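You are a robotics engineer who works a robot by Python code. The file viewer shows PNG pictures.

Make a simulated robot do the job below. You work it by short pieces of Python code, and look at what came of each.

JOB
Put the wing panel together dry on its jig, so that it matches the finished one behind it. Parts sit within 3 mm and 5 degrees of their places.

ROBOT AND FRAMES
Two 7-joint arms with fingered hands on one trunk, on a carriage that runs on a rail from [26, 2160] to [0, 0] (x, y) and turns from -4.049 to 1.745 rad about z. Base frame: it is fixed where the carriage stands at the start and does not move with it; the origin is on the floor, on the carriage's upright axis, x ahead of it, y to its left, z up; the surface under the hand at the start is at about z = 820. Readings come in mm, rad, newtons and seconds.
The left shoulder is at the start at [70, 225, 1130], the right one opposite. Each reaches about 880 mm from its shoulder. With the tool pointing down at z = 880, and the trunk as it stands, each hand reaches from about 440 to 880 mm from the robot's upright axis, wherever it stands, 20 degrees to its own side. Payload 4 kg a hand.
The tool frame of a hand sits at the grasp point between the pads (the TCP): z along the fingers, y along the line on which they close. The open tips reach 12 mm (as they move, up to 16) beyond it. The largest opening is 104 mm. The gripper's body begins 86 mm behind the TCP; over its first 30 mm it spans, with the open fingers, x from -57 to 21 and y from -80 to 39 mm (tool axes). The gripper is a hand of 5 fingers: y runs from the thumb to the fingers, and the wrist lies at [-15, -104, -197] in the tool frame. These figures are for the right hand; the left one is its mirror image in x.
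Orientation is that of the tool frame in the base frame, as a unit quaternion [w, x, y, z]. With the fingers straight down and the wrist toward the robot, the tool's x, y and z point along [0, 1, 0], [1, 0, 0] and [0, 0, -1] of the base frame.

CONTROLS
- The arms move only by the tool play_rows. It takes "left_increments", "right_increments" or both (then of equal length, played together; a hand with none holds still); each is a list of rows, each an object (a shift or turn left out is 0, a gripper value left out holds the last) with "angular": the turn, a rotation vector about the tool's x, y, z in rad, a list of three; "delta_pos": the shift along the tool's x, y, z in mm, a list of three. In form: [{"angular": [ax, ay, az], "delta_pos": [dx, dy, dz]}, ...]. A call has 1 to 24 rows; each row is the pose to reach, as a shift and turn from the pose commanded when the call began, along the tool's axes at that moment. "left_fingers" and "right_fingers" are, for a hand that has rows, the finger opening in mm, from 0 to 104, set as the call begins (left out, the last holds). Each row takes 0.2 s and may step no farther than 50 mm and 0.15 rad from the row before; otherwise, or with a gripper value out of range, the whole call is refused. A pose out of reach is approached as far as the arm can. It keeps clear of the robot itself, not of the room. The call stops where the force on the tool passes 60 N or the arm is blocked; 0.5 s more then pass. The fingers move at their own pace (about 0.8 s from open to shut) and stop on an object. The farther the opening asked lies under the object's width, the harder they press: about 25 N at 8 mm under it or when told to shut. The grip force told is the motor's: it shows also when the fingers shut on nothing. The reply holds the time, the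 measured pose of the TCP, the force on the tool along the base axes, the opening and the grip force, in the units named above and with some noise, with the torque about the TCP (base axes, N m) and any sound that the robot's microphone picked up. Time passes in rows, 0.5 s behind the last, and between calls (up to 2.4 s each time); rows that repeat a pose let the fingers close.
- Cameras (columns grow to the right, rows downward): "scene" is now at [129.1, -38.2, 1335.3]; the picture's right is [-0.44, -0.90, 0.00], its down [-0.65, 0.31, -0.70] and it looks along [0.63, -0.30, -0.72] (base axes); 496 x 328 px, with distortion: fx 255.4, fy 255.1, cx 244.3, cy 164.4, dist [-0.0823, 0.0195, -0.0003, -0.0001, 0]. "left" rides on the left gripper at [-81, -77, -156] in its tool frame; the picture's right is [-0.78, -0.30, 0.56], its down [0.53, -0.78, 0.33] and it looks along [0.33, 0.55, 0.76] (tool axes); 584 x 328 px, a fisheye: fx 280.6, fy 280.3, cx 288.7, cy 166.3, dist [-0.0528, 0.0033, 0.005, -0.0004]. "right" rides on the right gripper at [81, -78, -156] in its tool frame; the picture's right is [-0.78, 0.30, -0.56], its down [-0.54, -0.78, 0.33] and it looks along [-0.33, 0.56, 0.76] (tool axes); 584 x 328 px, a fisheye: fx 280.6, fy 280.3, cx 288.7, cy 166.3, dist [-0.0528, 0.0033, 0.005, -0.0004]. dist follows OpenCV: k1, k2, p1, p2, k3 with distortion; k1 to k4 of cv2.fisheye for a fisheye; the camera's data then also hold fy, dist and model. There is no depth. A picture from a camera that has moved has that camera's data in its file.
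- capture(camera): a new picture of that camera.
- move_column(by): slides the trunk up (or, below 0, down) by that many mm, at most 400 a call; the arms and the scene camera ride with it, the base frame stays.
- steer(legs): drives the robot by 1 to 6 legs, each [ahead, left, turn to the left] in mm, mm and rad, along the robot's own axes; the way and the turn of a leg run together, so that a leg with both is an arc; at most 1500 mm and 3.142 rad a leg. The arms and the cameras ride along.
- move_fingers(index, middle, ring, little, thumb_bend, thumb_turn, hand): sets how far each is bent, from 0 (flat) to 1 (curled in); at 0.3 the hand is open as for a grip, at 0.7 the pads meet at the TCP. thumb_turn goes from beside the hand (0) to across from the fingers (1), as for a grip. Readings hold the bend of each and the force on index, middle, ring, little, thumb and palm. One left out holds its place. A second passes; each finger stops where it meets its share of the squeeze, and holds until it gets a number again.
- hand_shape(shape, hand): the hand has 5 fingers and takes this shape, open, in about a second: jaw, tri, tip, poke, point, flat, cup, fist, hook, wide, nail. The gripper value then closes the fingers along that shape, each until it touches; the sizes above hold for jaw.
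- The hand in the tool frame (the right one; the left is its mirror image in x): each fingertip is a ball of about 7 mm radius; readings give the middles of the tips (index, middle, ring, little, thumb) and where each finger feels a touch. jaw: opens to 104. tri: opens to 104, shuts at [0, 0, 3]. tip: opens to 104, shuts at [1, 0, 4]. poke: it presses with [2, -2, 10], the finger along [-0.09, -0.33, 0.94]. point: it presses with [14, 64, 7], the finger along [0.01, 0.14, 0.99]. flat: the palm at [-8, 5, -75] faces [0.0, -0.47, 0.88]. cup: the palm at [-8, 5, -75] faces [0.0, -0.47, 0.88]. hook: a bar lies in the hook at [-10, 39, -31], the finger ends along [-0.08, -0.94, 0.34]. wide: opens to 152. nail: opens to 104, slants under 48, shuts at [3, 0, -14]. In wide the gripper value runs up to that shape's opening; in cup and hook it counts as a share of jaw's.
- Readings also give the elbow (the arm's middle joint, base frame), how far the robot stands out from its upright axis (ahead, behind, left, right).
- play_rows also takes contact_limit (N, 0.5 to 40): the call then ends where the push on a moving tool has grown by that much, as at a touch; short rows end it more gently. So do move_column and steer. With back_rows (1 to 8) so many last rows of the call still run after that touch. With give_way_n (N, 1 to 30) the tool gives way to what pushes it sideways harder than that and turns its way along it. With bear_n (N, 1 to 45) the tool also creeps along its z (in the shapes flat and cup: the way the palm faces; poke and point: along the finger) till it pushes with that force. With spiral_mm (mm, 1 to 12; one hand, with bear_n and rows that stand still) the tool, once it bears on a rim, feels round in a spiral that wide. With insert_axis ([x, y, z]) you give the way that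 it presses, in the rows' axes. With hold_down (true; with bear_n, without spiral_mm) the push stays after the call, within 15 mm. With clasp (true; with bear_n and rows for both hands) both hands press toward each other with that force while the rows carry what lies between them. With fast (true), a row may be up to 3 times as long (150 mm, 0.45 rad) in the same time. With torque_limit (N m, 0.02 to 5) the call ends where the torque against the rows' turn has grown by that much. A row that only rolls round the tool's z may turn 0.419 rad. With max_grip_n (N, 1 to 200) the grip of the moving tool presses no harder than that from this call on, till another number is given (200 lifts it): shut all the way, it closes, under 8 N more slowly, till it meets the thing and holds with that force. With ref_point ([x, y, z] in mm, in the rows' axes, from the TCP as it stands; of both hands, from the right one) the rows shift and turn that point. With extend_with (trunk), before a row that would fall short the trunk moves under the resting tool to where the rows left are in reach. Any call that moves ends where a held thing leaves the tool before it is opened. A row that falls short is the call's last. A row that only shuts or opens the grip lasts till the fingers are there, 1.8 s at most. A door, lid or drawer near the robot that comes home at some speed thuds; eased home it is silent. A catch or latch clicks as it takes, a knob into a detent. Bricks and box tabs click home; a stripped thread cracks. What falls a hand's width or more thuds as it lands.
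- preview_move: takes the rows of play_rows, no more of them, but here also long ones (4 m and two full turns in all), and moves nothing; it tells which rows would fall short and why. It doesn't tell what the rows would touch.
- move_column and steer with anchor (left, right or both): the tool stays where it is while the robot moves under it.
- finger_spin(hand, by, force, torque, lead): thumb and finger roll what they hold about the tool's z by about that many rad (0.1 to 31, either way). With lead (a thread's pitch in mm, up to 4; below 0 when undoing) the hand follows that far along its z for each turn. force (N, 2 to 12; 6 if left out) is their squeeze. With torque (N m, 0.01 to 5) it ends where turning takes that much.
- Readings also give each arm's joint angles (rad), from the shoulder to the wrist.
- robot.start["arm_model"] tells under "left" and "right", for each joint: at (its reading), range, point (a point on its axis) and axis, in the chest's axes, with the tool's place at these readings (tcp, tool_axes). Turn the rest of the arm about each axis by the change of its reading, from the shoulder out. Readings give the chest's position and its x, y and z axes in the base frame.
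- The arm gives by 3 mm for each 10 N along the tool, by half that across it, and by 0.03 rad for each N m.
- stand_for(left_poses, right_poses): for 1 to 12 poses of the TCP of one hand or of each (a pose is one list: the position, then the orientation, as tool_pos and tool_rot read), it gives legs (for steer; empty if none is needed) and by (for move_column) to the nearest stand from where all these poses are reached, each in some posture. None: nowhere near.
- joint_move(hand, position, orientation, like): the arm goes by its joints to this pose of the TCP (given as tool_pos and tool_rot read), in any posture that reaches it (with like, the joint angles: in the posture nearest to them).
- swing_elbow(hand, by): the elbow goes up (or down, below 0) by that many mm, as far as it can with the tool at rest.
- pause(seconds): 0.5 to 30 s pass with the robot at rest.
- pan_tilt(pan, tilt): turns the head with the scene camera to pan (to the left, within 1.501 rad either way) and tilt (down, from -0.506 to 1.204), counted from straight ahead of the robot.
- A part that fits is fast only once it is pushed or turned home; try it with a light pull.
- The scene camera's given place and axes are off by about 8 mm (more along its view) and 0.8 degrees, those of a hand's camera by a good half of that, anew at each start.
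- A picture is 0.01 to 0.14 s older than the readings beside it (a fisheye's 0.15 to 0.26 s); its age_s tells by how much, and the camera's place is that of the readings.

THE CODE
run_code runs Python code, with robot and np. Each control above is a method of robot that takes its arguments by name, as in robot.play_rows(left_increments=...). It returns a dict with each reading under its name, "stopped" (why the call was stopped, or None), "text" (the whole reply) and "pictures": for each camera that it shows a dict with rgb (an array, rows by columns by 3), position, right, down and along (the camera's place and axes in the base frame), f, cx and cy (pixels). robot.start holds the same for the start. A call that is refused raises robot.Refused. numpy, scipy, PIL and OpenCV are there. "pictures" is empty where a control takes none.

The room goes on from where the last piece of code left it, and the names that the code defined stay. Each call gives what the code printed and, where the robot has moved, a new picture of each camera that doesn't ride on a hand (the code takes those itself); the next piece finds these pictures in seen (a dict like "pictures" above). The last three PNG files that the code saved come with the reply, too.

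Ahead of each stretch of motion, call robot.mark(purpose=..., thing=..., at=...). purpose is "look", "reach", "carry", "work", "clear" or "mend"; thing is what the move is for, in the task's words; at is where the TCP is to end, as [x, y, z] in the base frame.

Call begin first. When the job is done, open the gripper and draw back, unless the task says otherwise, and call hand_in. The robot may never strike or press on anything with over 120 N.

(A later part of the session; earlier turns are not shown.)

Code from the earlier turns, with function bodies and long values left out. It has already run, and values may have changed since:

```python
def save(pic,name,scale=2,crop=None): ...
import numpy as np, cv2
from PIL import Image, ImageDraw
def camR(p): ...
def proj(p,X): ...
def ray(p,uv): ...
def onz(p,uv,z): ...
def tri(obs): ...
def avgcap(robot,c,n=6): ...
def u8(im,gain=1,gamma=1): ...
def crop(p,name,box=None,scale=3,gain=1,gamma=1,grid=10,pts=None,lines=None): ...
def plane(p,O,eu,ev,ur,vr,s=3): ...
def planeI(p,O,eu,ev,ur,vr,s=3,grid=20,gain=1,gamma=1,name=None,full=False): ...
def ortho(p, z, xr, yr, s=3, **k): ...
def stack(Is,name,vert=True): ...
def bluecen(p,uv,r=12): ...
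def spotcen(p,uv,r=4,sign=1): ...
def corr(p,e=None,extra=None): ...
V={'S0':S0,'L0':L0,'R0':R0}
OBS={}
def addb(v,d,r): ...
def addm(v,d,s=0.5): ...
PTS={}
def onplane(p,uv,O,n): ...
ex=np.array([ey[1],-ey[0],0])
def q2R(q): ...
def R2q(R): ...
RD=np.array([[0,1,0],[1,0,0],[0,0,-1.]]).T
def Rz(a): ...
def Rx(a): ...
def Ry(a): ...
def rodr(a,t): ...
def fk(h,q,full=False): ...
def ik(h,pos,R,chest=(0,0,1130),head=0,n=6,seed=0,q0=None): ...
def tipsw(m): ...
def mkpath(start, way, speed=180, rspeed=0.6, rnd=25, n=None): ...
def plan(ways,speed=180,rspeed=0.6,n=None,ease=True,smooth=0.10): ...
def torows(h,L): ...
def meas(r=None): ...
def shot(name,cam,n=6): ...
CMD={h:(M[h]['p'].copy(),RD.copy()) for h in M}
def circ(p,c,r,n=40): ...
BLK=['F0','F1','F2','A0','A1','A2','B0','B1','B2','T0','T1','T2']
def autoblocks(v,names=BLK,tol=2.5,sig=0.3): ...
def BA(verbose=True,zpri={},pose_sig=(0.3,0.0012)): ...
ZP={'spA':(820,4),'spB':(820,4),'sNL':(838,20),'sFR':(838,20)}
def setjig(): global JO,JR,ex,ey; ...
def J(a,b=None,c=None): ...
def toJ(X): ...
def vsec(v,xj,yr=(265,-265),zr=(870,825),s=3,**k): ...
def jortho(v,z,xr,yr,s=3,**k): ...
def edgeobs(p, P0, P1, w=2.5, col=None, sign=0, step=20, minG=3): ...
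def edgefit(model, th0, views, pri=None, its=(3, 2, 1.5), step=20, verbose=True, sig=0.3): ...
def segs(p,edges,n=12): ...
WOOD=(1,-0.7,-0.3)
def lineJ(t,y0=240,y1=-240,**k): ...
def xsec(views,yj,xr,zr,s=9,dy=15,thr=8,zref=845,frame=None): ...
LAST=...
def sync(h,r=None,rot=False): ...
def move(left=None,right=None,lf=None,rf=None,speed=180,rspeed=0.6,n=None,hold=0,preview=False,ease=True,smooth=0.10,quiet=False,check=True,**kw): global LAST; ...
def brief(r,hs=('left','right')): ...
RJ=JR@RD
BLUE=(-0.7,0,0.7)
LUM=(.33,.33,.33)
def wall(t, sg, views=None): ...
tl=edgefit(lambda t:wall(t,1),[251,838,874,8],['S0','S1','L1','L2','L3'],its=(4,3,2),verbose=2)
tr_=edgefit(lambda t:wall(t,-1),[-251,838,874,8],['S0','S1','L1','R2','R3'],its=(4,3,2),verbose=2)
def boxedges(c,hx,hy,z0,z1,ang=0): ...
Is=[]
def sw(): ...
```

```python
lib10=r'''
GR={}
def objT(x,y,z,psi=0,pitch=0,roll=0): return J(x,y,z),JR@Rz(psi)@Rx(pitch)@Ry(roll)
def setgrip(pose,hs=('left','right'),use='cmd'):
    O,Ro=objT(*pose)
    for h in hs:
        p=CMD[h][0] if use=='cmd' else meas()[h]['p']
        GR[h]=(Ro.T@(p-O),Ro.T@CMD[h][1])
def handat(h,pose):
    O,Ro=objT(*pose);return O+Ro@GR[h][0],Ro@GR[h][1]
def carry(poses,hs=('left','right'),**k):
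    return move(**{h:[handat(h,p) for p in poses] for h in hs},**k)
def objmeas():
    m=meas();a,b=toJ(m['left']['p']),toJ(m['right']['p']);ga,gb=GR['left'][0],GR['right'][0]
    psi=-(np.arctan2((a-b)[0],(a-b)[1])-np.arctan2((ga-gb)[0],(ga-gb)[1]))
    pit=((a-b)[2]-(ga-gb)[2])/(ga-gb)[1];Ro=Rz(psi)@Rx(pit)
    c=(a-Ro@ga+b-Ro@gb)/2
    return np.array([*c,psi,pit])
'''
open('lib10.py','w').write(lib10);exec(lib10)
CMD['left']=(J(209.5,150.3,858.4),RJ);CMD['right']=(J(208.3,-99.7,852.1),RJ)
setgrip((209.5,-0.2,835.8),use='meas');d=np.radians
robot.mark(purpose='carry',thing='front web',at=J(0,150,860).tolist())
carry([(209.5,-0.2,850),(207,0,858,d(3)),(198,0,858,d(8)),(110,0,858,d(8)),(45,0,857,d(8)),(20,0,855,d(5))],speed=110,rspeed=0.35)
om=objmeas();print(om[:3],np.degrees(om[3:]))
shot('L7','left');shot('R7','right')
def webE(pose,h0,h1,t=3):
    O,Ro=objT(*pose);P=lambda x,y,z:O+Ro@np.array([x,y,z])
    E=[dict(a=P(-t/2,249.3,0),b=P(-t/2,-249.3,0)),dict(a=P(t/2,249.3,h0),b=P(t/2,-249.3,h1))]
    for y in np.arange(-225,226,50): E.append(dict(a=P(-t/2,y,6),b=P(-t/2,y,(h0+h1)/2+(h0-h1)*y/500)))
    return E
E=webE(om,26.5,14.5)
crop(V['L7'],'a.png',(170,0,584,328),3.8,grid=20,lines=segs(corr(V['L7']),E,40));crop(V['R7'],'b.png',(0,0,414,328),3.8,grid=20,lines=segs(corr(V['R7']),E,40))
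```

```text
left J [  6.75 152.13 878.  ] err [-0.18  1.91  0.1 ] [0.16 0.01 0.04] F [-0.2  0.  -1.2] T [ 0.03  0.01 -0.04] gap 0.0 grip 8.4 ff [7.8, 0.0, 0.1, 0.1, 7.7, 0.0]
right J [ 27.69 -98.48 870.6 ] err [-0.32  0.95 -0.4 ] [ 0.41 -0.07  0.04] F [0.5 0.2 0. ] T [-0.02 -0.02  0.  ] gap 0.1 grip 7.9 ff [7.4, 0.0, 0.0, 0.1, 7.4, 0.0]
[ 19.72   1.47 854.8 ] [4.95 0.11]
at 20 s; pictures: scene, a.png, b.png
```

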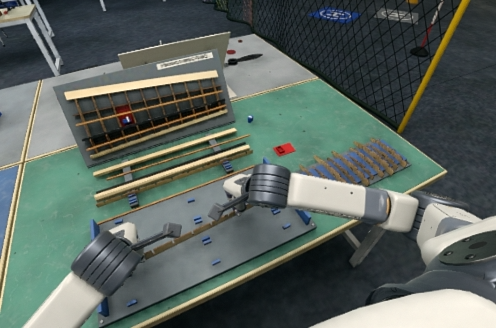

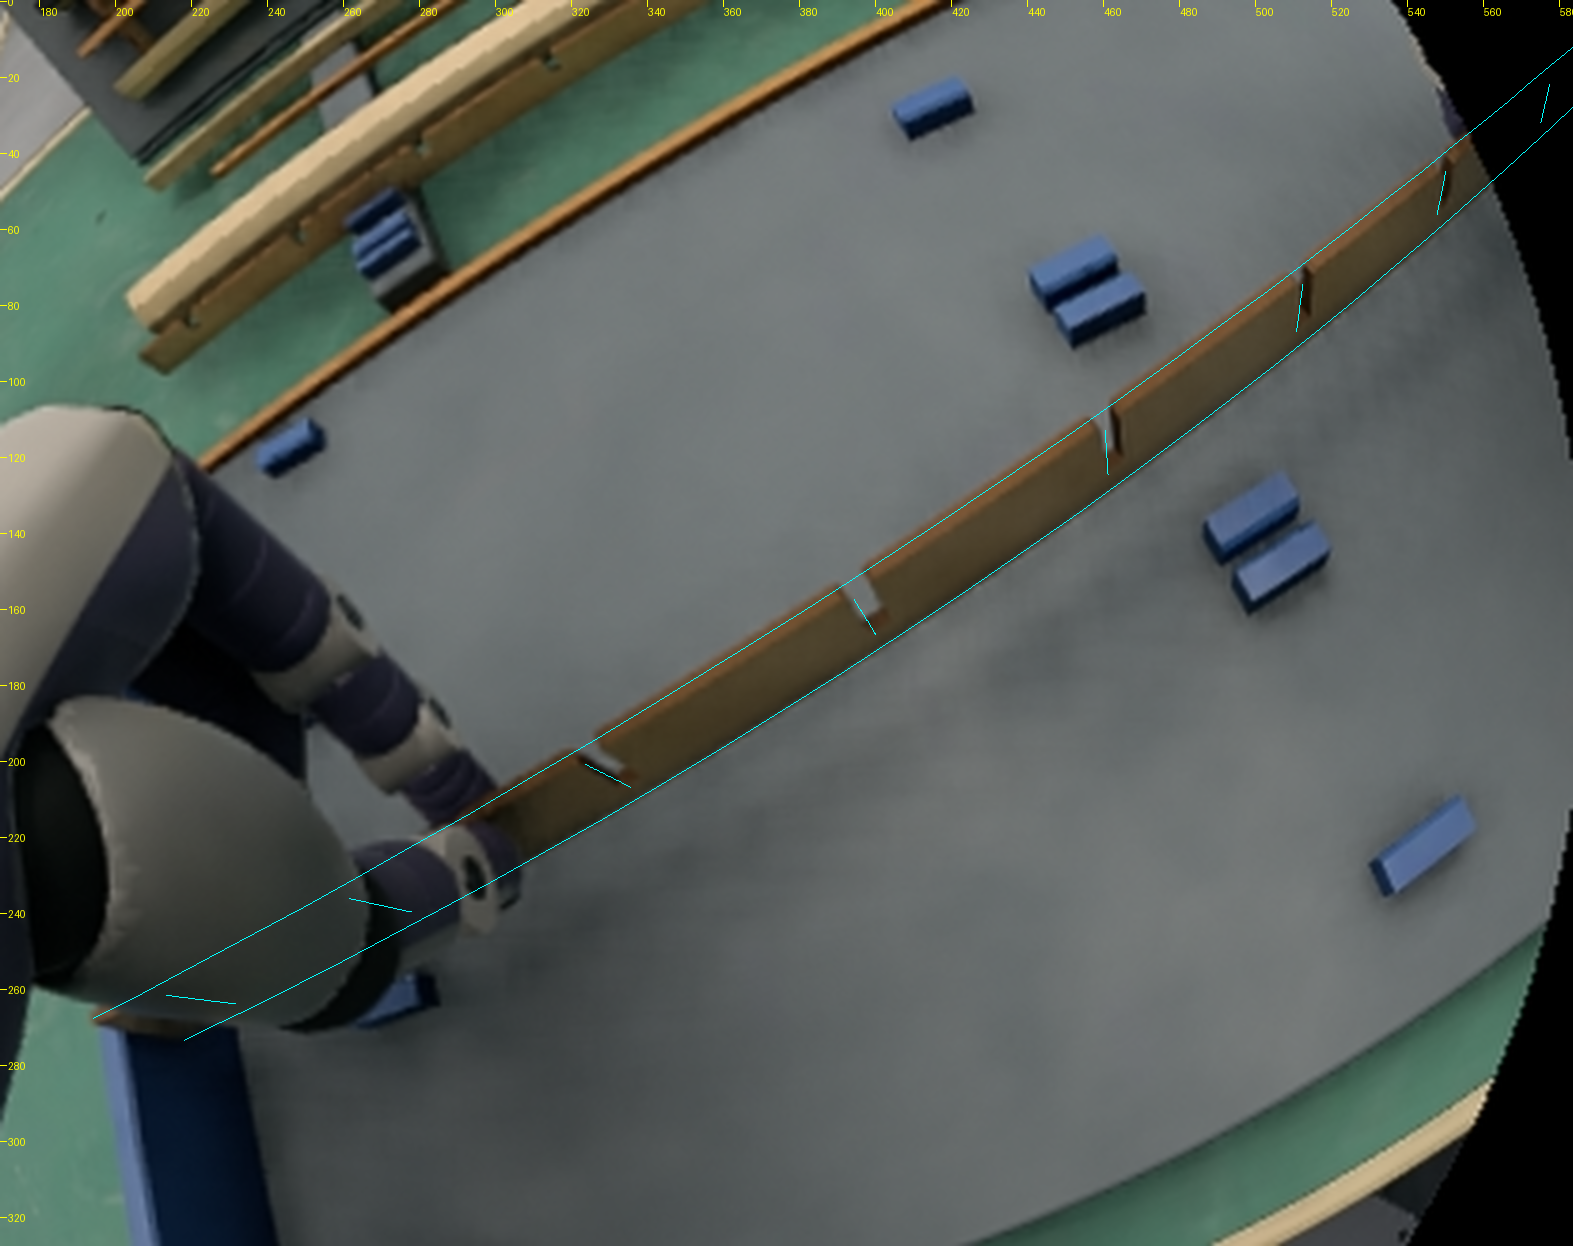

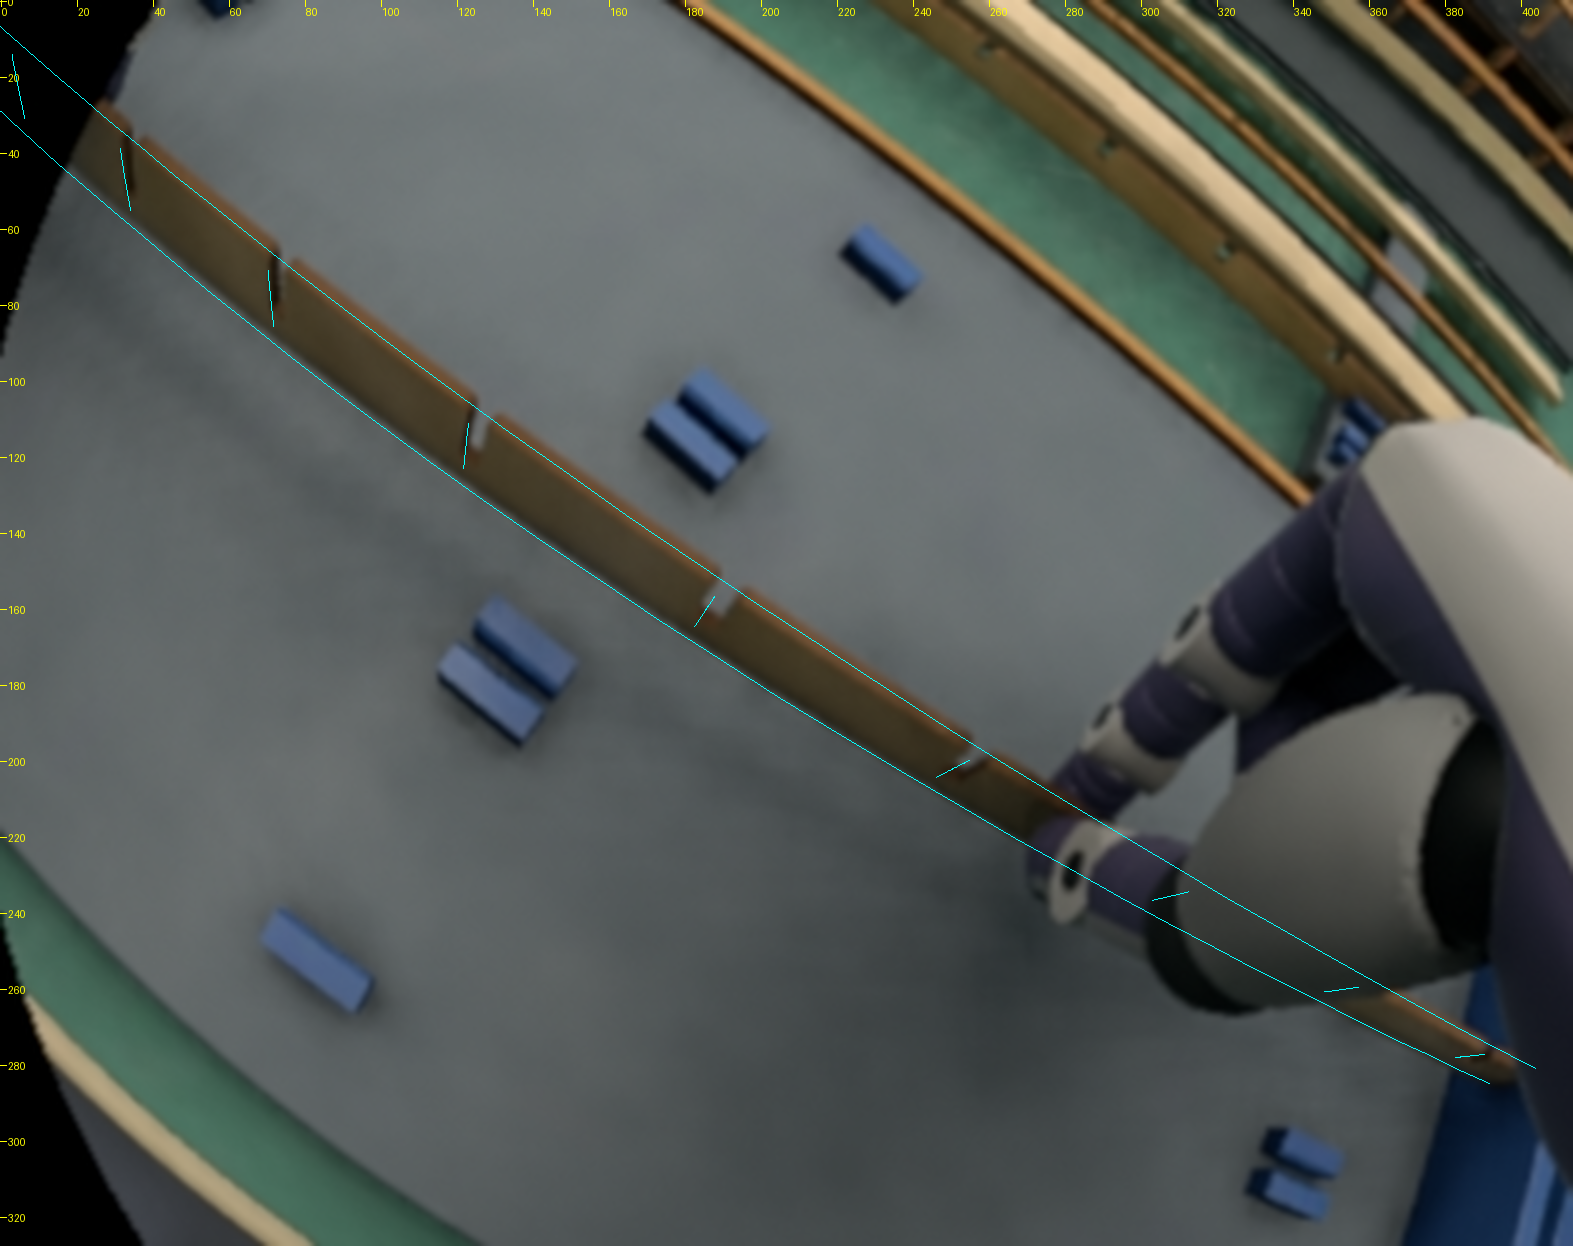

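```python
autoblocks('L7',['F1','A1','B1','T0','T1']);autoblocks('R7',['F1','A1','B1','T1','A2'])
BA(['A0','A1','A2','B0','B1','B2','F1','T1'],ZP,pose_sig=(0.5,0.0015))
for k in BLK: print(k,toJ(PTS[k]))
def fitweb(views,om,h0,h1,yr=(120,-70),t=3,verbose=2):
    def model(th):
        O,Ro=objT(th[0],om[1],om[2],th[1]/250,om[4],th[2]/20);P=lambda x,y,z:O+Ro@np.array([x,y,z]);hh=lambda y:(h0+h1)/2+(h0-h1)*y/500
        return [dict(a=P(-t/2,yr[0],0),b=P(-t/2,yr[1],0),col=WOOD,sign=-1),dict(a=P(t/2,yr[0],hh(yr[0])),b=P(t/2,yr[1],hh(yr[1])),col=WOOD,sign=1)]
    return edgefit(model,[om[0],om[3]*250,0],views,its=(3.5,2,1.5),verbose=verbose)
print('rack check',fitweb(['L5','R5'],[209.5,0,835.8,0,0],27.5,15.4))
print(om[0],om[3]*250)
for vs in (['L7'],['R7'],['L7','R7']): fitweb(vs,om,27.5,15.4)
O,Ro=objT(*om)
stack([planeI(corr(V[v]),O-Ro[:,0]*1.5,Ro[:,1],Ro[:,2],(140,-90),(35,-6),6.8,grid=25,full=True,gamma=0.7) for v in ['L7','R7']],'a.png')
```

```text
L7 [('T0', [1.2, -0.4]), ('T1', [2.4, 2.2])]
R7 [('F1', [-1.5, 0.4]), ('A1', [-0.8, 0.2]), ('B1', [-0.4, 0.1]), ('T1', [-0.1, 0.5]), ('A2', [-0.9, 1.7])]
scene [ 0.57 10.26 -0.48] [-0.47 -0.3   0.92] sd [1.87 1.89 1.15] [0.16 0.16 0.12]
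left [-1.26  0.12 10.89] [-0.21  0.3  -0.22] sd [0.55 0.57 0.91] [0.13 0.13 0.11]
right [1.23 0.37 3.39] [-0.14  0.16  0.13] sd [0.49 0.58 0.84] [0.13 0.1  0.09]
L0 rms 0.12 {} [-0.2  -0.22 -0.11] [0.01 0.06 0.01]
L1 rms 0.09 {} [-0.19  0.1  -0.16] [ 0.03  0.05 -0.08]
L2 rms 0.36 {} [0.27 0.05 0.24] [ 0.01 -0.04  0.04]
L3 rms 0.26 {} [ 0.49  0.44 -0.8 ] [ 0.05 -0.05 -0.02]
L5 rms 0.14 {} [-0.7  -0.36  0.15] [-0.04  0.06 -0.02]
L7 rms 0.45 {} [0.36 0.21 0.55] [-0.07 -0.08  0.14]
R0 rms 0.18 {} [ 0.19 -0.06  0.16] [-0.01 -0.07 -0.08]
R1 rms 0.12 {} [-0.1  -0.41  0.19] [-0.04 -0.   -0.05]
R2 rms 0.14 {} [0.18 0.42 0.12] [ 0.06 -0.02  0.01]
R3 rms 0.17 {} [0.03 0.21 0.06] [ 0.01 -0.    0.09]
R4 rms 0.15 {} [-0.59  0.09 -0.12] [ 0.03  0.1  -0.11]
R5 rms 0.05 {} [-0.15 -0.26 -0.02] [-0.02  0.01  0.  ]
R7 rms 0.14 {} [ 0.32 -0.22 -0.33] [-0.05 -0.01  0.13]
S0 rms 0.19 {} [-0.04 -0.    0.01] [0.01 0.   0.01]
S1 rms 0.08 {} [-0.    0.02 -0.04] [ 0.01  0.   -0.02]
L0t rms 0.83 {'tip4': [1.2, -0.4], 'tip5': [-0.3, 1.0]} [0. 0. 0.] [0. 0. 0.]
R0t rms 0.55 {} [0. 0. 0.] [0. 0. 0.]
A0 [440.94 124.94 841.59] [0.9  0.83 1.03]
A1 [439.   -75.26 841.61] [0.53 0.53 1.01]
A2 [ 436.87 -275.16  841.58] [0.65 0.59 1.  ]
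B0 [518.79 124.14 841.61] [0.78 0.67 1.03]
B1 [505.44 -75.79 841.58] [0.54 0.47 0.99]
B2 [ 491.85 -275.58  841.58] [0.66 0.55 1.01]
F1 [375.9  -75.06 841.55] [0.56 0.62 1.01]
T1 [574.84 -79.13 841.22] [0.56 0.43 0.98]
F0 [-71.36 199.31 841.49]
F1 [-63.11  -0.95 841.55]
F2 [ -54.84 -201.08  841.46]
A0 [ -0.1  199.7  841.59]
A1 [ -0.    -0.52 841.61]
A2 [  -0.11 -200.42  841.58]
B0 [ 77.76 199.69 841.61]
B1 [ 66.43  -0.37 841.58]
B2 [  54.87 -200.29  841.58]
T0 [154.38 197.5  841.63]
T1 [135.86  -3.   841.22]
T2 [ 117.16 -202.86  841.57]
th [209.56   0.34  -0.16] sd [0.06 0.19 0.07]
[(0, 'L5', 10, 0.03), (0, 'R5', 10, -0.01), (1, 'L5', 10, -0.05), (1, 'R5', 10, -0.02)]
rack check [209.56   0.34  -0.16]
19.72275676430248 21.601729254465457
th [21.21 22.41  0.49] sd [0.08 0.23 0.09]
[(0, 'L7', 10, -0.0), (1, 'L7', 10, 0.0)]
th [20.76 21.4   0.24] sd [0.08 0.23 0.1 ]
[(0, 'R7', 10, -0.03), (1, 'R7', 10, -0.0)]
th [21.03 22.08  0.43] sd [0.1  0.32 0.12]
[(0, 'L7', 10, 0.21), (0, 'R7', 10, -0.23), (1, 'L7', 10, 0.31), (1, 'R7', 10, -0.62)]
at 20 s; pictures: a.png
```

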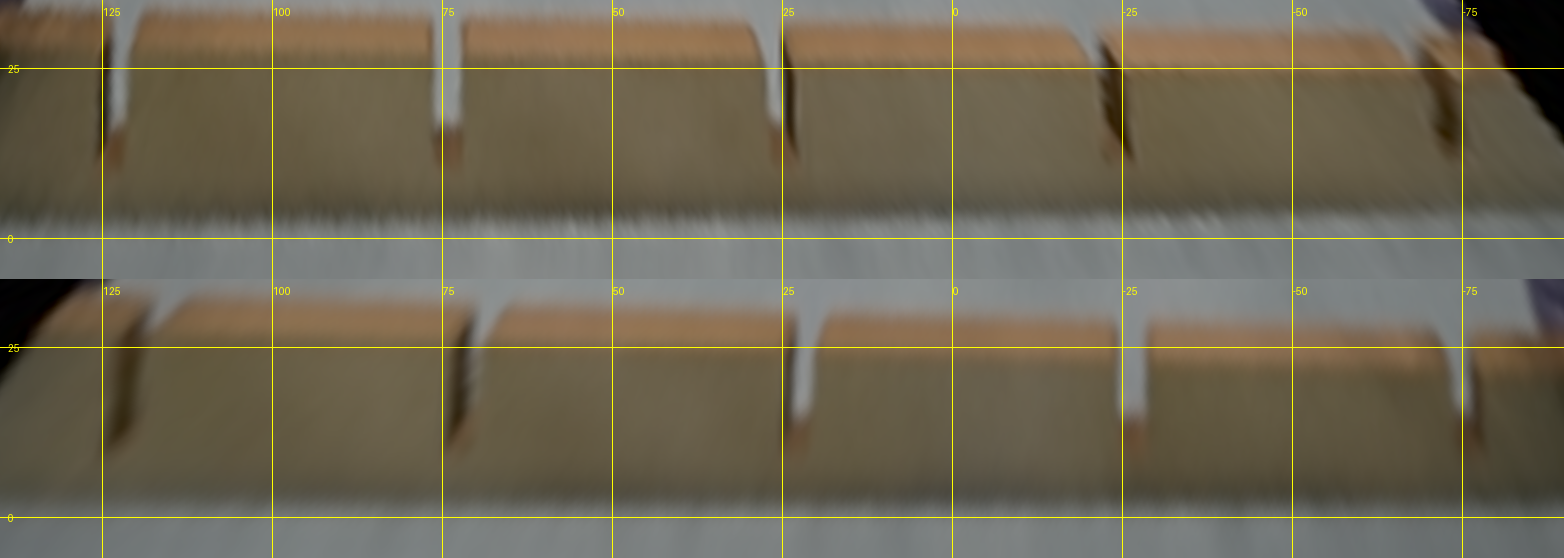

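```python
lib11=r'''
def prism(poly,y0,y1,T):
    # poly: list of (x,z) counter-clockwise seen from -y ; T maps local->world ; returns faces (verts) with outward winding
    n=len(poly);A=[T(np.array([x,y0,z])) for x,z in poly];B=[T(np.array([x,y1,z])) for x,z in poly]
    F=[np.array([A[i],B[i],B[(i+1)%n],A[(i+1)%n]]) for i in range(n)]+[np.array(A),np.array(B[::-1])]
    return F
def fnorm(f):
    c=f.mean(0);n=np.cross(f-c,np.roll(f,-1,0)-c).sum(0);return n/(np.linalg.norm(n)+1e-12)
def subdiv(f,L=15):
    o=[]
    for a,b in zip(f,np.roll(f,-1,0)):
        k=max(1,int(np.ceil(np.linalg.norm(b-a)/L)));o+=[a+(b-a)*i/k for i in range(k)]
    return np.array(o)
def render(p,bodies,box,shift=(0,0),ss=6,sort=True):
    # bodies: list of list of (face,label); returns label map at ss resolution
    x0,y0,x1,y1=box;M=np.zeros(((y1-y0)*ss,(x1-x0)*ss),np.uint8);c=p['position']
    if sort: bodies=sorted(bodies,key=lambda b:-np.linalg.norm(np.mean([f.mean(0) for f,l in b],0)-c))
    for b in bodies:
        for f,l in b:
            if fnorm(f)@(c-f.mean(0))<=0: continue
            uv=(proj(p,subdiv(f))+shift-[x0,y0]+0.5)*ss-0.5
            cv2.fillPoly(M,[np.round(uv*16).astype(np.int32)],int(l),lineType=8,shift=4)
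    return M
def design(M,labels,ss,sig,ao=True):
    H,W=M.shape[0]//ss,M.shape[1]//ss
    def dn(a,s): 
        a=a.reshape(H,ss,W,ss).mean((1,3),dtype=np.float32);return cv2.GaussianBlur(a,(0,0),s,borderType=cv2.BORDER_REPLICATE)
    C=[dn(M==l,sig) for l in labels];bg=dn(M==0,sig);Y,X=np.mgrid[:H,:W];X=X/W-.5;Y=Y/H-.5
    C+=[bg,bg*X,bg*Y]
    if ao: C+=[bg*dn(M>0,s) for s in (2,4)]
    return np.stack([c.ravel() for c in C],1)
SIG={'left':0.6,'right':1.0,'scene':0.6}
def synres(p,bodies,labels,box,shift=(0,0),ss=6,w=None,full=False):
    A=design(render(p,bodies,box,shift,ss),labels,ss,SIG[p['cam']]);x0,y0,x1,y1=box
    Y=np.asarray(p['rgb'],np.float32)[y0:y1,x0:x1].reshape(-1,3)
    if w is not None: A=A*w[:,None];Y=Y*w[:,None]
    co=np.linalg.solve(A.T@A+1e-3*np.eye(A.shape[1]),A.T@Y);r=A@co-Y
    return (r,(A@co).reshape(y1-y0,x1-x0,3)) if full else r
BANG={'F':0.0415,'A':0,'B':-0.0573,'T':-0.0929}
BD=dict(w=6.,l=20.,h=7.,gap=4.,ch=0.8)
def blockbodies(k,top,bd=None):
    bd=bd or BD;Rm=JR@Rz(BANG[k[0]]);T=lambda v:top+Rm@v;out=[]
    for sgn in ([-1,1] if k[0] in 'AB' else [0]):
        c=sgn*(bd['gap']+bd['w'])/2;a,b=c-bd['w']/2,c+bd['w']/2;h=bd['h']
        ca=bd['ch'] if (sgn==1 or k[0]=='T') else 0.01;cb=bd['ch'] if (sgn==-1 or k[0]=='F') else 0.01
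        F=prism([(a,-h),(b,-h),(b-cb,0),(a+ca,0)],-bd['l']/2,bd['l']/2,T)
        out.append([(f,i+1) for i,f in enumerate(F)])
    return out
def blockbox(p,k,top,m=3):
    uv=proj(p,np.concatenate([f for b in blockbodies(k,top) for f,l in b]));H,W=p['rgb'].shape[:2]
    if ((top-p['position'])@p['along'])<0.4*np.linalg.norm(top-p['position']): return None
    if p['model']=='fisheye' and np.hypot(*(uv-[p['cx'],p['cy']]).T).max()>289: return None
    lo=np.floor(uv.min(0)).astype(int);hi=np.ceil(uv.max(0)).astype(int)+1
    if lo.min()<0 or hi[0]>W or hi[1]>H: return None
    return (max(lo[0]-m,0),max(lo[1]-m,0),min(hi[0]+m,W),min(hi[1]+m,H))
def gn(f,x,steps,its=5):
    x=np.array(x,float);steps=np.broadcast_to(steps,x.shape)
    for it in range(its):
        r=f(x).ravel();Jm=np.stack([(f(x+np.eye(len(x))[i]*steps[i]).ravel()-f(x-np.eye(len(x))[i]*steps[i]).ravel())/(2*steps[i]) for i in range(len(x))],1)
        dx=-np.linalg.solve(Jm.T@Jm+1e-6*np.eye(len(x)),Jm.T@r);x=x+np.clip(dx,-5*steps,5*steps)
        if np.abs(dx/steps).max()<0.1: break
    return x,np.sqrt((f(x)**2).mean())
def fitblock(v,k,sh0=None):
    p=corr(V[v]);top=PTS[k];box=blockbox(p,k,top,4)
    if box is None: return None
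    B=blockbodies(k,top);f=lambda s:synres(p,B,[2,3,4,5,6],box,s)
    if sh0 is None:
        g=[(a,b) for a in (-3,-1.5,0,1.5,3) for b in (-3,-1.5,0,1.5,3)];sh0=min(g,key=lambda s:(f(np.array(s))**2).sum())
    s,e=gn(f,sh0,0.3);r,im=synres(p,B,[2,3,4,5,6],box,s,full=True)
    w=np.asarray(p['rgb'])[box[1]:box[3],box[0]:box[2]];blue=(w[...,2]-w[...,0]>25).sum()/max(1,(render(p,B,box,s,1)>0).sum())
    return s,e,blue,box,im
'''
open('lib11.py','w').write(lib11);exec(lib11)
for k in BLK: PTS[k]=np.array([*PTS[k][:2],844.5])
import time;t0=time.time()
items=[('L7','A1'),('L7','B1'),('R7','A1'),('R7','B1'),('L3','B1'),('R3','B1'),('R7','A2'),('L7','T1'),('R7','F1')]
fits={i:fitblock(*i) for i in items}
for i in items: print(i,fits[i][:3])
keys=['w','l','h','gap','ch']
for rep in range(3):
    def f(x):
        bd=dict(zip(keys,x));return np.concatenate([synres(corr(V[v]),blockbodies(k,PTS[k],bd),[2,3,4,5,6],fits[(v,k)][3],fits[(v,k)][0]) for v,k in items])
    x,e=gn(f,[BD[k] for k in keys],0.25,3);BD.update(zip(keys,x));print(x,e)
    fits={i:fitblock(*i,fits[i][0]) for i in items}
print(time.time()-t0)
Is=[]
for i in items[:6]:
    b=fits[i][3];w=np.concatenate([np.asarray(V[i[0]]['rgb'])[b[1]:b[3],b[0]:b[2]],fits[i][4]],0);Is.append(Image.fromarray(cv2.resize(u8(w),None,fx=6,fy=6,interpolation=cv2.INTER_NEAREST)))
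stack(Is,'a.png',False)
```

```text
('L7', 'A1') (array([0.34, 3.54]), np.float64(9.824095225880576), np.float64(1.00814332247557))
('L7', 'B1') (array([0.67, 2.68]), np.float64(11.0749836084576), np.float64(0.9061913696060038))
('R7', 'A1') (array([-0.96,  1.66]), np.float64(7.801021027078917), np.float64(0.96987087517934))
('R7', 'B1') (array([-1.01,  1.7 ]), np.float64(8.334753170973084), np.float64(0.9216666666666666))
Traceback (most recent call last):
  File "code31", line 79, in <module>
    for i in items: print(i,fits[i][:3])
                            ~~~~~~~^^^^
TypeError: 'NoneType' object is not subscriptable
at 20 s; pictures: none, as the robot has not moved
```

```python
items=[i for i in items if fits[i] is not None]
keys=['w','l','h','gap','ch'];t0=time.time()
for rep in range(3):
    def f(x):
        bd=dict(zip(keys,x));return np.concatenate([synres(corr(V[v]),blockbodies(k,PTS[k],bd),[2,3,4,5,6],fits[(v,k)][3],fits[(v,k)][0]) for v,k in items])
    x,e=gn(f,[BD[k] for k in keys],0.25,3);BD.update(zip(keys,x));print(x,e)
    fits={i:fitblock(*i,fits[i][0]) for i in items}
print(time.time()-t0)
Is=[]
for i in items[:6]:
    print(i,fits[i][:3])
    b=fits[i][3];w=np.concatenate([np.asarray(V[i[0]]['rgb'])[b[1]:b[3],b[0]:b[2]],fits[i][4]],0);Is.append(Image.fromarray(cv2.resize(u8(w),None,fx=6,fy=6,interpolation=cv2.INTER_NEAREST)))
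stack(Is,'a.png',False)
```

```text
[ 6.21 19.93  6.64  4.59  0.26] 6.605304691799722
[ 6.31 19.85  6.72  4.79  0.1 ] 6.055611090104632
[ 6.38 19.84  6.88  4.75  0.06] 5.865963775245077
10.49193787574768
('L7', 'A1') (array([-0.08,  3.01]), np.float64(7.325576006938862), np.float64(0.9308270676691729))
('L7', 'B1') (array([0.5 , 2.41]), np.float64(7.604536753766265), np.float64(0.8341968911917098))
('R7', 'A1') (array([-0.58,  1.19]), np.float64(6.146830244609954), np.float64(0.9073825503355705))
('R7', 'B1') (array([-0.78,  1.6 ]), np.float64(5.022581574940615), np.float64(0.8862179487179487))
('R3', 'B1') (array([ 0.92, -0.01]), np.float64(4.85222590337565), np.float64(1.0436781609195402))
('R7', 'A2') (array([-1.5 ,  0.62]), np.float64(4.366796888230994), np.float64(0.8836633663366337))
at 20 s; pictures: a.png
```

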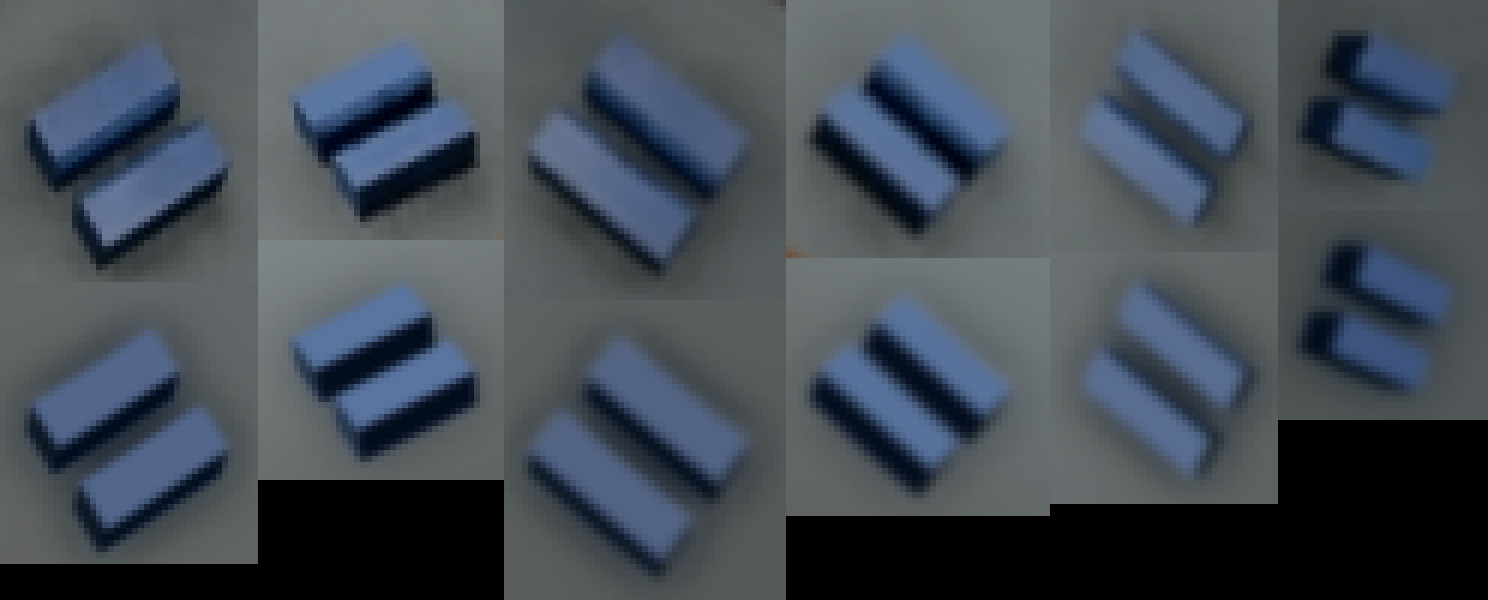

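```python
lib12=r'''
BD=dict(w=7.,l=20.,h=7.,gap=3.8,ch=1.2,cz=3.)
def blockbodies(k,top,bd=None):
    bd=bd or BD;Rm=JR@Rz(BANG[k[0]]);T=lambda v:top+Rm@v;out=[]
    for sgn in ([-1,1] if k[0] in 'AB' else [0]):
        c=sgn*(bd['gap']+bd['w'])/2;a,b=c-bd['w']/2,c+bd['w']/2;h=bd['h']
        if sgn==1 or k[0]=='T': poly=[(a,-h),(b,-h),(b,0),(a+bd['ch'],0),(a,-bd['cz'])];lab=[1,2,3,7,4,5,6]
        else: poly=[(a,-h),(b,-h),(b,-bd['cz']),(b-bd['ch'],0),(a,0)];lab=[1,2,8,3,4,5,6]
        out.append(list(zip(prism(poly,-bd['l']/2,bd['l']/2,T),lab)))
    return out
BL=[2,3,4,5,6,7,8]
def fitblock(v,k,sh0=None):
    p=corr(V[v]);top=PTS[k];box=blockbox(p,k,top,4)
    if box is None: return None
    B=blockbodies(k,top);f=lambda s:synres(p,B,BL,box,s)
    if sh0 is None:
        g=[(a,b) for a in (-3,-1.5,0,1.5,3) for b in (-3,-1.5,0,1.5,3)];sh0=min(g,key=lambda s:(f(np.array(s))**2).sum())
    s,e=gn(f,sh0,0.3);r,im=synres(p,B,BL,box,s,full=True)
    w=np.asarray(p['rgb'])[box[1]:box[3],box[0]:box[2]];blue=(w[...,2]-w[...,0]>25).sum()/max(1,(render(p,B,box,s,1)>0).sum())
    wood=(w[...,0]-w[...,2]>15).mean()
    return s,e,blue,box,im,wood
def synblocks(v,names=BLK,emax=10):
    out=[]
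    for k in names:
        f=fitblock(v,k);OBS.pop((v,k),None)
        if f is None: continue
        ok=f[1]<emax and f[2]>0.5 and np.abs(f[0]).max()<5 and f[5]<0.03
        if ok: OBS[(v,k)]=(proj(corr(V[v]),PTS[k])+f[0],0.2)
        out.append((k,f[0].round(1).tolist(),round(float(f[1]),1),round(float(f[2]),2),'' if ok else 'X'))
    print(v,out)
'''
open('lib12.py','w').write(lib12);exec(lib12)
keys=list(BD);t0=time.time()
for rep in range(3):
    fits={i:fitblock(*i,fits[i][0]) for i in items}
    def f(x):
        bd=dict(zip(keys,x));return np.concatenate([synres(corr(V[v]),blockbodies(k,PTS[k],bd),BL,fits[(v,k)][3],fits[(v,k)][0]) for v,k in items])
    x,e=gn(f,[BD[k] for k in keys],0.25,3);BD.update(zip(keys,x));print(x,e)
for v in ['S0','S1','L0','L1','L2','L3','L5','L7','R0','R1','R2','R3','R4','R5','R7']: synblocks(v)
print(time.time()-t0)
```

```text
[ 6.84 19.94  7.15  4.25  0.74  1.78] 5.086906974952308
[ 6.97 19.9   7.35  4.07  0.69  1.73] 4.93571404935076
[ 7.16 19.91  7.48  3.71  0.8   1.45] 4.870945048233645
S0 [('F0', [0.4, 0.3], 11.6, 0.83, 'X'), ('F1', [-0.0, 3.0], 7.1, 0.89, ''), ('F2', [0.1, 0.5], 4.2, 0.96, ''), ('A0', [0.2, 0.6], 4.3, 0.86, ''), ('A1', [0.7, 3.0], 7.4, 0.89, ''), ('A2', [-0.2, 0.4], 4.5, 0.94, ''), ('B0', [0.3, 0.6], 4.9, 0.81, ''), ('B1', [0.7, 2.6], 6.3, 0.93, ''), ('B2', [-0.0, 0.5], 4.9, 0.91, ''), ('T0', [0.4, 0.1], 17.5, 0.74, 'X'), ('T1', [0.3, 1.4], 10.4, 0.91, 'X'), ('T2', [-0.1, 0.2], 3.5, 1.15, '')]
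S1 [('F0', [0.5, 0.0], 13.1, 0.9, 'X'), ('F1', [0.1, 2.3], 5.1, 0.86, ''), ('F2', [0.1, 0.5], 4.4, 1.0, ''), ('A0', [0.4, 0.4], 4.9, 0.87, ''), ('A1', [0.0, 0.5], 4.1, 0.95, ''), ('A2', [-0.0, 0.4], 4.3, 1.0, ''), ('B0', [0.4, 0.5], 4.3, 0.9, ''), ('B1', [0.1, 0.5], 4.1, 0.9, ''), ('B2', [0.1, 0.4], 4.3, 0.97, ''), ('T0', [0.4, 0.2], 14.5, 0.78, 'X'), ('T1', [0.3, 0.5], 9.0, 0.81, 'X'), ('T2', [0.1, 0.1], 2.8, 1.0, '')]
L0 [('A1', [-0.4, 0.2], 4.6, 0.99, ''), ('B1', [-0.3, 0.2], 3.5, 1.03, ''), ('T0', [0.6, -0.3], 9.0, 0.81, 'X'), ('T1', [-0.2, 0.4], 2.7, 0.91, '')]
L1 [('A1', [-0.2, 0.0], 4.6, 0.96, ''), ('B0', [0.3, -0.1], 4.0, 0.86, ''), ('B1', [-0.1, 0.1], 3.8, 0.91, ''), ('T0', [0.4, -0.3], 8.4, 0.69, 'X'), ('T1', [-0.2, 0.3], 2.7, 0.81, ''), ('T2', [-0.2, 0.1], 3.4, 1.04, '')]
L2 [('B1', [-0.3, 0.2], 4.1, 0.96, ''), ('T0', [0.7, 0.1], 8.4, 0.85, 'X'), ('T1', [-0.2, 0.6], 3.7, 0.88, '')]
L3 [('T0', [1.0, 0.2], 6.2, 0.76, ''), ('T1', [0.2, 0.3], 4.1, 0.95, '')]
L5 [('T0', [1.8, -0.1], 5.7, 0.76, ''), ('T1', [-0.4, 0.3], 4.3, 0.97, '')]
L7 [('F1', [-0.4, 2.1], 5.2, 0.99, ''), ('A0', [-3.1, 0.1], 15.6, 0.17, 'X'), ('A1', [-0.2, 2.5], 6.0, 0.85, ''), ('B0', [-4.6, -4.5], 20.8, 0.0, 'X'), ('B1', [0.4, 2.0], 5.3, 0.79, ''), ('T0', [1.1, 0.9], 20.7, 0.72, 'X'), ('T1', [0.7, 1.8], 5.3, 0.81, '')]
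R0 [('F2', [0.4, 0.9], 3.7, 0.84, ''), ('A1', [0.2, 0.9], 3.7, 0.88, ''), ('A2', [0.3, 0.9], 3.5, 0.94, ''), ('B1', [0.2, 1.0], 3.8, 0.9, ''), ('B2', [0.2, 1.0], 3.9, 0.86, ''), ('T1', [0.0, 0.9], 3.1, 0.79, ''), ('T2', [0.2, 0.3], 2.3, 0.87, '')]
R1 [('F1', [0.3, 0.7], 3.8, 0.87, ''), ('F2', [0.4, 0.7], 3.2, 0.73, ''), ('A1', [0.3, 0.8], 3.4, 0.92, ''), ('A2', [0.4, 0.6], 3.3, 0.87, ''), ('B1', [0.2, 0.9], 3.4, 0.9, ''), ('B2', [0.2, 0.8], 3.7, 0.82, ''), ('T1', [0.1, 0.7], 2.8, 0.82, ''), ('T2', [0.1, 0.2], 2.3, 0.84, '')]
R2 [('A1', [0.6, 0.2], 3.7, 0.91, ''), ('B1', [0.4, 0.8], 3.8, 0.96, ''), ('B2', [-0.7, 0.1], 2.7, 0.89, ''), ('T1', [-0.1, 1.1], 2.6, 0.9, ''), ('T2', [-0.6, 0.1], 2.4, 0.82, '')]
R3 [('B1', [0.6, 0.3], 3.8, 0.95, ''), ('T1', [0.3, 0.8], 2.2, 0.9, ''), ('T2', [-0.7, 0.5], 1.9, 0.86, '')]
R4 [('A1', [0.6, 0.6], 3.7, 0.93, ''), ('A2', [-0.1, -0.5], 2.8, 0.94, ''), ('B1', [0.3, 1.0], 3.8, 0.94, ''), ('B2', [-0.2, -0.0], 2.9, 0.92, ''), ('T1', [-0.1, 1.4], 3.0, 0.89, ''), ('T2', [-0.5, 0.3], 2.2, 0.78, '')]
R5 [('T1', [0.5, 0.6], 3.0, 0.99, '')]
R7 [('F1', [0.4, 0.2], 3.5, 0.96, ''), ('A1', [-0.4, 0.9], 5.4, 0.85, ''), ('A2', [-1.3, 0.5], 3.6, 0.82, ''), ('B1', [-0.5, 1.2], 4.5, 0.82, ''), ('B2', [-6.3, -1.6], 11.1, 0.0, 'X'), ('T1', [-0.9, 1.3], 6.8, 0.83, ''), ('T2', [-4.7, -4.5], 23.0, 0.0, 'X')]
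44.5710825920105
at 20 s; pictures: none, as the robot has not moved
```

```python
BA(BLK+['spA','spB','sNR'],ZP,pose_sig=(0.4,0.0012))
setjig();RJ=JR@RD;print(JO,np.degrees(np.arctan2(ex[1],ex[0])))
for k in BLK: print(k,toJ(PTS[k]))
print('rack check',fitweb(['L5','R5'],[209.5,0,835.8,0,0],27.5,15.4))
om=objmeas();print(om[:3],om[3]*250)
for vs in (['L7'],['R7'],['L7','R7']): fitweb(vs,om,27.5,15.4)
```

```text
scene [ 1.35  6.32 -0.17] [-0.83 -0.32  1.11] sd [1.72 1.85 1.04] [0.15 0.14 0.11]
left [-1.23  0.14 11.16] [-0.16  0.3  -0.  ] sd [0.52 0.48 0.83] [0.1  0.12 0.09]
right [1.41 0.12 3.33] [-0.26  0.08  0.14] sd [0.45 0.49 0.76] [0.11 0.08 0.07]
L0 rms 0.12 {} [-0.14 -0.48 -0.13] [-0.04  0.05 -0.01]
L1 rms 0.11 {} [-0.1  -0.08  0.  ] [-0.03  0.03 -0.06]
L2 rms 0.34 {} [ 0.27 -0.02 -0.03] [-0.   -0.04  0.01]
L3 rms 0.14 {} [ 0.38  0.69 -0.52] [ 0.08 -0.04  0.  ]
L5 rms 0.07 {} [-0.82 -0.02  0.42] [ 0.    0.06 -0.01]
L7 rms 0.11 {} [0.63 0.2  0.32] [ 0.01 -0.08  0.06]
R0 rms 0.19 {} [ 0.35 -0.11 -0.09] [-0.01 -0.05 -0.09]
R1 rms 0.1 {} [ 0.09 -0.29  0.05] [-0.06 -0.02 -0.05]
R2 rms 0.16 {} [0.21 0.36 0.23] [ 0.05 -0.03  0.01]
R3 rms 0.16 {} [ 0.08  0.21 -0.22] [ 0.03 -0.01  0.14]
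R4 rms 0.13 {} [-0.73 -0.12  0.32] [-0.    0.09 -0.15]
R5 rms 0.03 {} [-0.17 -0.17 -0.02] [-0.02  0.02  0.  ]
R7 rms 0.23 {} [-0.27 -0.05 -0.35] [-0.01  0.04  0.11]
S0 rms 0.4 {'F1': [0.1, -1.3], 'A1': [-0.6, -1.5], 'B1': [-0.6, -1.5]} [-0.05  0.04 -0.  ] [ 0.   -0.01  0.01]
S1 rms 0.31 {'F1': [-0.0, -1.2]} [ 0.03 -0.04 -0.02] [ 0.01  0.01 -0.02]
L0t rms 0.86 {'tip4': [1.1, -0.2], 'tip5': [0.2, 1.3]} [0. 0. 0.] [0. 0. 0.]
R0t rms 0.67 {} [0. 0. 0.] [0. 0. 0.]
Traceback (most recent call last):
  File "code34", line 2, in <module>
    BA(BLK+['spA','spB','sNR'],ZP,pose_sig=(0.4,0.0012))
    ~~^^^^^^^^^^^^^^^^^^^^^^^^^^^^^^^^^^^^^^^^^^^^^^^^^^
KeyError: 'F0'
at 20 s; pictures: none, as the robot has not moved
```

```python
for v in ['S0','S1']:
    o=[]
    for k in BLK:
        p=corr(V[v]);box=blockbox(p,k,PTS[k],2);B=blockbodies(k,PTS[k])
        s,e=gn(lambda s:synres(p,B,BL,box,s),(0,0),0.25);OBS[(v,k)]=(proj(p,PTS[k])+s,0.25);o.append((k,s.round(1).tolist(),round(float(e),1)))
    print(v,o)
BA(BLK+['spA','spB','sNR'],ZP,pose_sig=(0.4,0.0012))
setjig();RJ=JR@RD;print(JO,np.degrees(np.arctan2(ex[1],ex[0])))
for k in BLK: print(k,toJ(PTS[k]))
print('rack check',fitweb(['L5','R5'],[209.5,0,835.8,0,0],27.5,15.4))
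om=objmeas();print(om[:3],om[3]*250)
for vs in (['L7'],['R7'],['L7','R7']): fitweb(vs,om,27.5,15.4)
```

```text
S0 [('F0', [-0.0, -0.4], 6.4), ('F1', [-0.2, -1.0], 4.5), ('F2', [-0.1, -0.5], 4.4), ('A0', [-0.1, -0.2], 4.4), ('A1', [-0.2, -0.8], 4.8), ('A2', [-0.3, -0.4], 4.9), ('B0', [-0.1, -0.5], 5.6), ('B1', [-0.1, -0.6], 5.2), ('B2', [-0.1, -0.3], 4.9), ('T0', [0.6, -0.2], 12.3), ('T1', [0.0, -0.6], 2.8), ('T2', [-0.1, -0.3], 3.2)]
S1 [('F0', [0.1, -0.1], 5.4), ('F1', [-0.1, -0.6], 3.6), ('F2', [-0.1, 0.0], 4.4), ('A0', [0.2, 0.1], 5.2), ('A1', [-0.1, -0.4], 4.7), ('A2', [-0.1, -0.1], 4.7), ('B0', [-0.0, -0.1], 4.7), ('B1', [-0.1, -0.2], 4.4), ('B2', [-0.0, 0.0], 4.9), ('T0', [0.5, -0.0], 11.9), ('T1', [0.3, -0.3], 3.3), ('T2', [0.1, -0.1], 2.5)]
scene [ 2.49  9.42 -1.14] [-0.59 -0.43  1.07] sd [1.65 1.68 1.  ] [0.14 0.14 0.1 ]
left [-0.98 -0.08 10.9 ] [-0.24  0.22 -0.07] sd [0.52 0.48 0.83] [0.1  0.12 0.09]
right [1.48 0.01 3.16] [-0.26  0.08  0.19] sd [0.44 0.48 0.74] [0.11 0.08 0.07]
L0 rms 0.13 {} [-0.19 -0.39 -0.03] [-0.03  0.05 -0.01]
L1 rms 0.07 {} [-0.16 -0.07  0.06] [-0.02  0.04 -0.07]
L2 rms 0.36 {} [ 0.25 -0.   -0.01] [ 0.   -0.04  0.  ]
L3 rms 0.17 {} [ 0.32  0.65 -0.73] [ 0.07 -0.03  0.02]
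L5 rms 0.06 {} [-0.93 -0.01  0.27] [0.   0.06 0.01]
L7 rms 0.08 {} [0.95 0.08 0.31] [-0.   -0.1   0.06]
R0 rms 0.19 {} [ 0.21 -0.07  0.01] [-0.01 -0.05 -0.09]
R1 rms 0.08 {} [ 0.04 -0.25  0.01] [-0.05 -0.   -0.06]
R2 rms 0.14 {} [0.22 0.36 0.25] [ 0.05 -0.03  0.01]
R3 rms 0.16 {} [ 0.09  0.19 -0.18] [ 0.02 -0.01  0.16]
R4 rms 0.14 {} [-0.74 -0.09  0.35] [ 0.    0.09 -0.15]
R5 rms 0.03 {} [-0.19 -0.2  -0.02] [-0.02  0.02  0.  ]
R7 rms 0.13 {} [ 0.03 -0.08 -0.46] [-0.01  0.01  0.13]
S0 rms 0.2 {} [ 0.02  0.01 -0.12] [0.   0.01 0.01]
S1 rms 0.09 {} [-0.05 -0.01  0.1 ] [ 0.01 -0.   -0.01]
L0t rms 0.83 {'tip4': [1.2, -0.2], 'tip5': [-0.1, 1.1]} [0. 0. 0.] [0. 0. 0.]
R0t rms 0.59 {} [0. 0. 0.] [0. 0. 0.]
F0 [369.68 125.69 842.43] [0.76 0.75 0.91]
F1 [375.33 -74.49 842.45] [0.47 0.48 0.88]
F2 [ 380.98 -275.37  842.45] [0.57 0.53 0.9 ]
A0 [440.9  125.67 842.26] [0.8 0.7 0.9]
A1 [438.55 -74.65 842.2 ] [0.47 0.42 0.87]
A2 [ 436.06 -275.34  842.23] [0.55 0.48 0.86]
B0 [518.75 124.7  842.33] [0.67 0.55 0.9 ]
B1 [505.1  -75.55 842.34] [0.48 0.38 0.85]
B2 [ 491.1  -275.86  842.17] [0.56 0.45 0.87]
T0 [595.02 122.01 842.27] [0.59 0.62 0.89]
T1 [574.5  -78.98 842.29] [0.5  0.36 0.85]
T2 [ 553.67 -278.9   842.73] [0.58 0.44 0.87]
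spA [ 698.94 -560.2   820.49] [2.47 1.86 2.22]
spB [862.58 227.84 820.49] [2.45 1.75 2.22]
sNR [ 354.41 -339.85  837.16] [0.99 0.95 2.3 ]
[438.5  -74.77   0.  ] -0.69126849122106
F0 [-71.24 199.62 842.43]
F1 [-63.17  -0.48 842.45]
F2 [ -55.1  -201.28  842.45]
A0 [ -0.02 200.46 842.26]
A1 [  0.04   0.12 842.2 ]
A2 [  -0.02 -200.58  842.23]
B0 [ 77.83 200.42 842.33]
B1 [ 66.6    0.02 842.34]
B2 [  55.02 -200.44  842.17]
T0 [154.13 198.65 842.27]
T1 [136.04  -2.57 842.29]
T2 [ 117.62 -202.73  842.73]
th [209.84   0.43  -0.15] sd [0.08 0.27 0.11]
[(0, 'L5', 9, -0.17), (0, 'R5', 9, 0.25), (1, 'L5', 10, -0.28), (1, 'R5', 10, 0.28)]
rack check [209.84   0.43  -0.15]
[ 20.23   1.53 854.8 ] 22.085338010526712
th [21.93 21.81  0.45] sd [0.08 0.23 0.1 ]
[(0, 'L7', 9, 0.0), (1, 'L7', 10, 0.01)]
th [20.91 21.27  0.3 ] sd [0.08 0.24 0.1 ]
[(0, 'R7', 9, -0.01), (1, 'R7', 10, -0.01)]
th [21.1  20.91  0.11] sd [0.12 0.32 0.14]
[(0, 'L7', 10, 1.03), (0, 'R7', 10, -0.28), (1, 'L7', 3, 1.34), (1, 'R7', 10, -0.06)]
at 20 s; pictures: none, as the robot has not moved
```

```python
shot('L7b','left');shot('R7b','right')
for a,b in (('L7','L7b'),('R7','R7b')):
    print(V[a]['position'],V[b]['position'],V[a]['age_s'],V[b]['age_s'],np.abs(V[a]['rgb']-V[b]['rgb']).mean())
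    g=lambda v:np.asarray(V[v]['rgb'],np.float32).mean(2)[:130,(350 if a[0]=='L' else 150):(500 if a[0]=='L' else 300)]
    print(cv2.phaseCorrelate(g(a),g(b),cv2.createHanningWindow((150,130),cv2.CV_32F)))
    synblocks(b,['F1','A1','B1','T1','A2'])
```

```text
[ 376.1   -9.6 1033.3] [ 376.1   -9.6 1033.3] 0.222 0.222 4.80774
((-0.01565271707585225, 0.4843678866584895), 0.9939227057562934)
L7b [('F1', [0.7, 1.9], 4.9, 1.0, ''), ('A1', [1.0, 1.9], 5.8, 0.84, ''), ('B1', [1.1, 1.5], 5.3, 0.78, ''), ('T1', [1.3, 1.1], 5.0, 0.79, '')]
[ 382.8  -99.8 1027.2] [ 382.8  -99.8 1027.2] 0.177 0.177 0.43370587
((-0.00681882968899572, 0.4628542106780884), 0.9373924617060908)
R7b [('F1', [-0.0, -0.2], 3.6, 1.02, ''), ('A1', [0.1, -0.2], 5.5, 0.85, ''), ('B1', [0.4, -0.3], 5.1, 0.83, ''), ('T1', [0.4, -0.2], 4.4, 0.82, ''), ('A2', [0.2, 0.8], 3.5, 0.82, '')]
at 20 s; pictures: none, as the robot has not moved
```

```python
print(LAST['clock'])
LAST=robot.pause(seconds=0.5);print(LAST['clock']);brief(LAST)
shot('L7b','left');shot('R7b','right')
for a,b in (('L7','L7b'),('R7','R7b')):
    print(V[a]['position'],V[b]['position'],V[a]['age_s'],V[b]['age_s'],np.abs(V[a]['rgb']-V[b]['rgb']).mean())
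    synblocks(b,['F1','A1','B1','T1'])
```

```text
20.1
20.6
left J [  7.06 152.37 877.8 ] err [-0.09  2.11 -0.1 ] [0.16 0.01 0.04] F [ 0.   0.9 -0.4] T [ 0.02 -0.02 -0.02] gap 0.0 grip 7.6 ff [7.8, 0.0, 0.0, 0.0, 7.8, 0.0]
right J [ 28.58 -98.09 870.6 ] err [-0.13  1.25 -0.4 ] [0.32 0.01 0.2 ] F [ 0.2 -1.   0.4] T [-0.01 -0.03  0.02] gap 0.1 grip 8.1 ff [7.5, 0.0, 0.0, 0.0, 7.6, 0.1]
[ 376.1   -9.6 1033.3] [ 376.4   -9.4 1033.2] 0.222 0.23 5.276896
L7b [('F1', [-0.6, -2.0], 5.5, 1.02, ''), ('A1', [-1.2, -1.5], 6.5, 0.85, ''), ('B1', [-1.5, -0.9], 5.7, 0.8, ''), ('T1', [-1.3, -0.3], 4.6, 0.83, '')]
[ 382.8  -99.8 1027.2] [ 383.1  -99.6 1027.3] 0.177 0.185 5.1995444
R7b [('F1', [1.3, -1.7], 3.9, 1.05, ''), ('A1', [1.6, -2.0], 5.8, 0.87, ''), ('B1', [1.7, -2.2], 5.2, 0.85, ''), ('T1', [1.4, -1.7], 3.2, 0.79, '')]
at 21 s; pictures: scene
```

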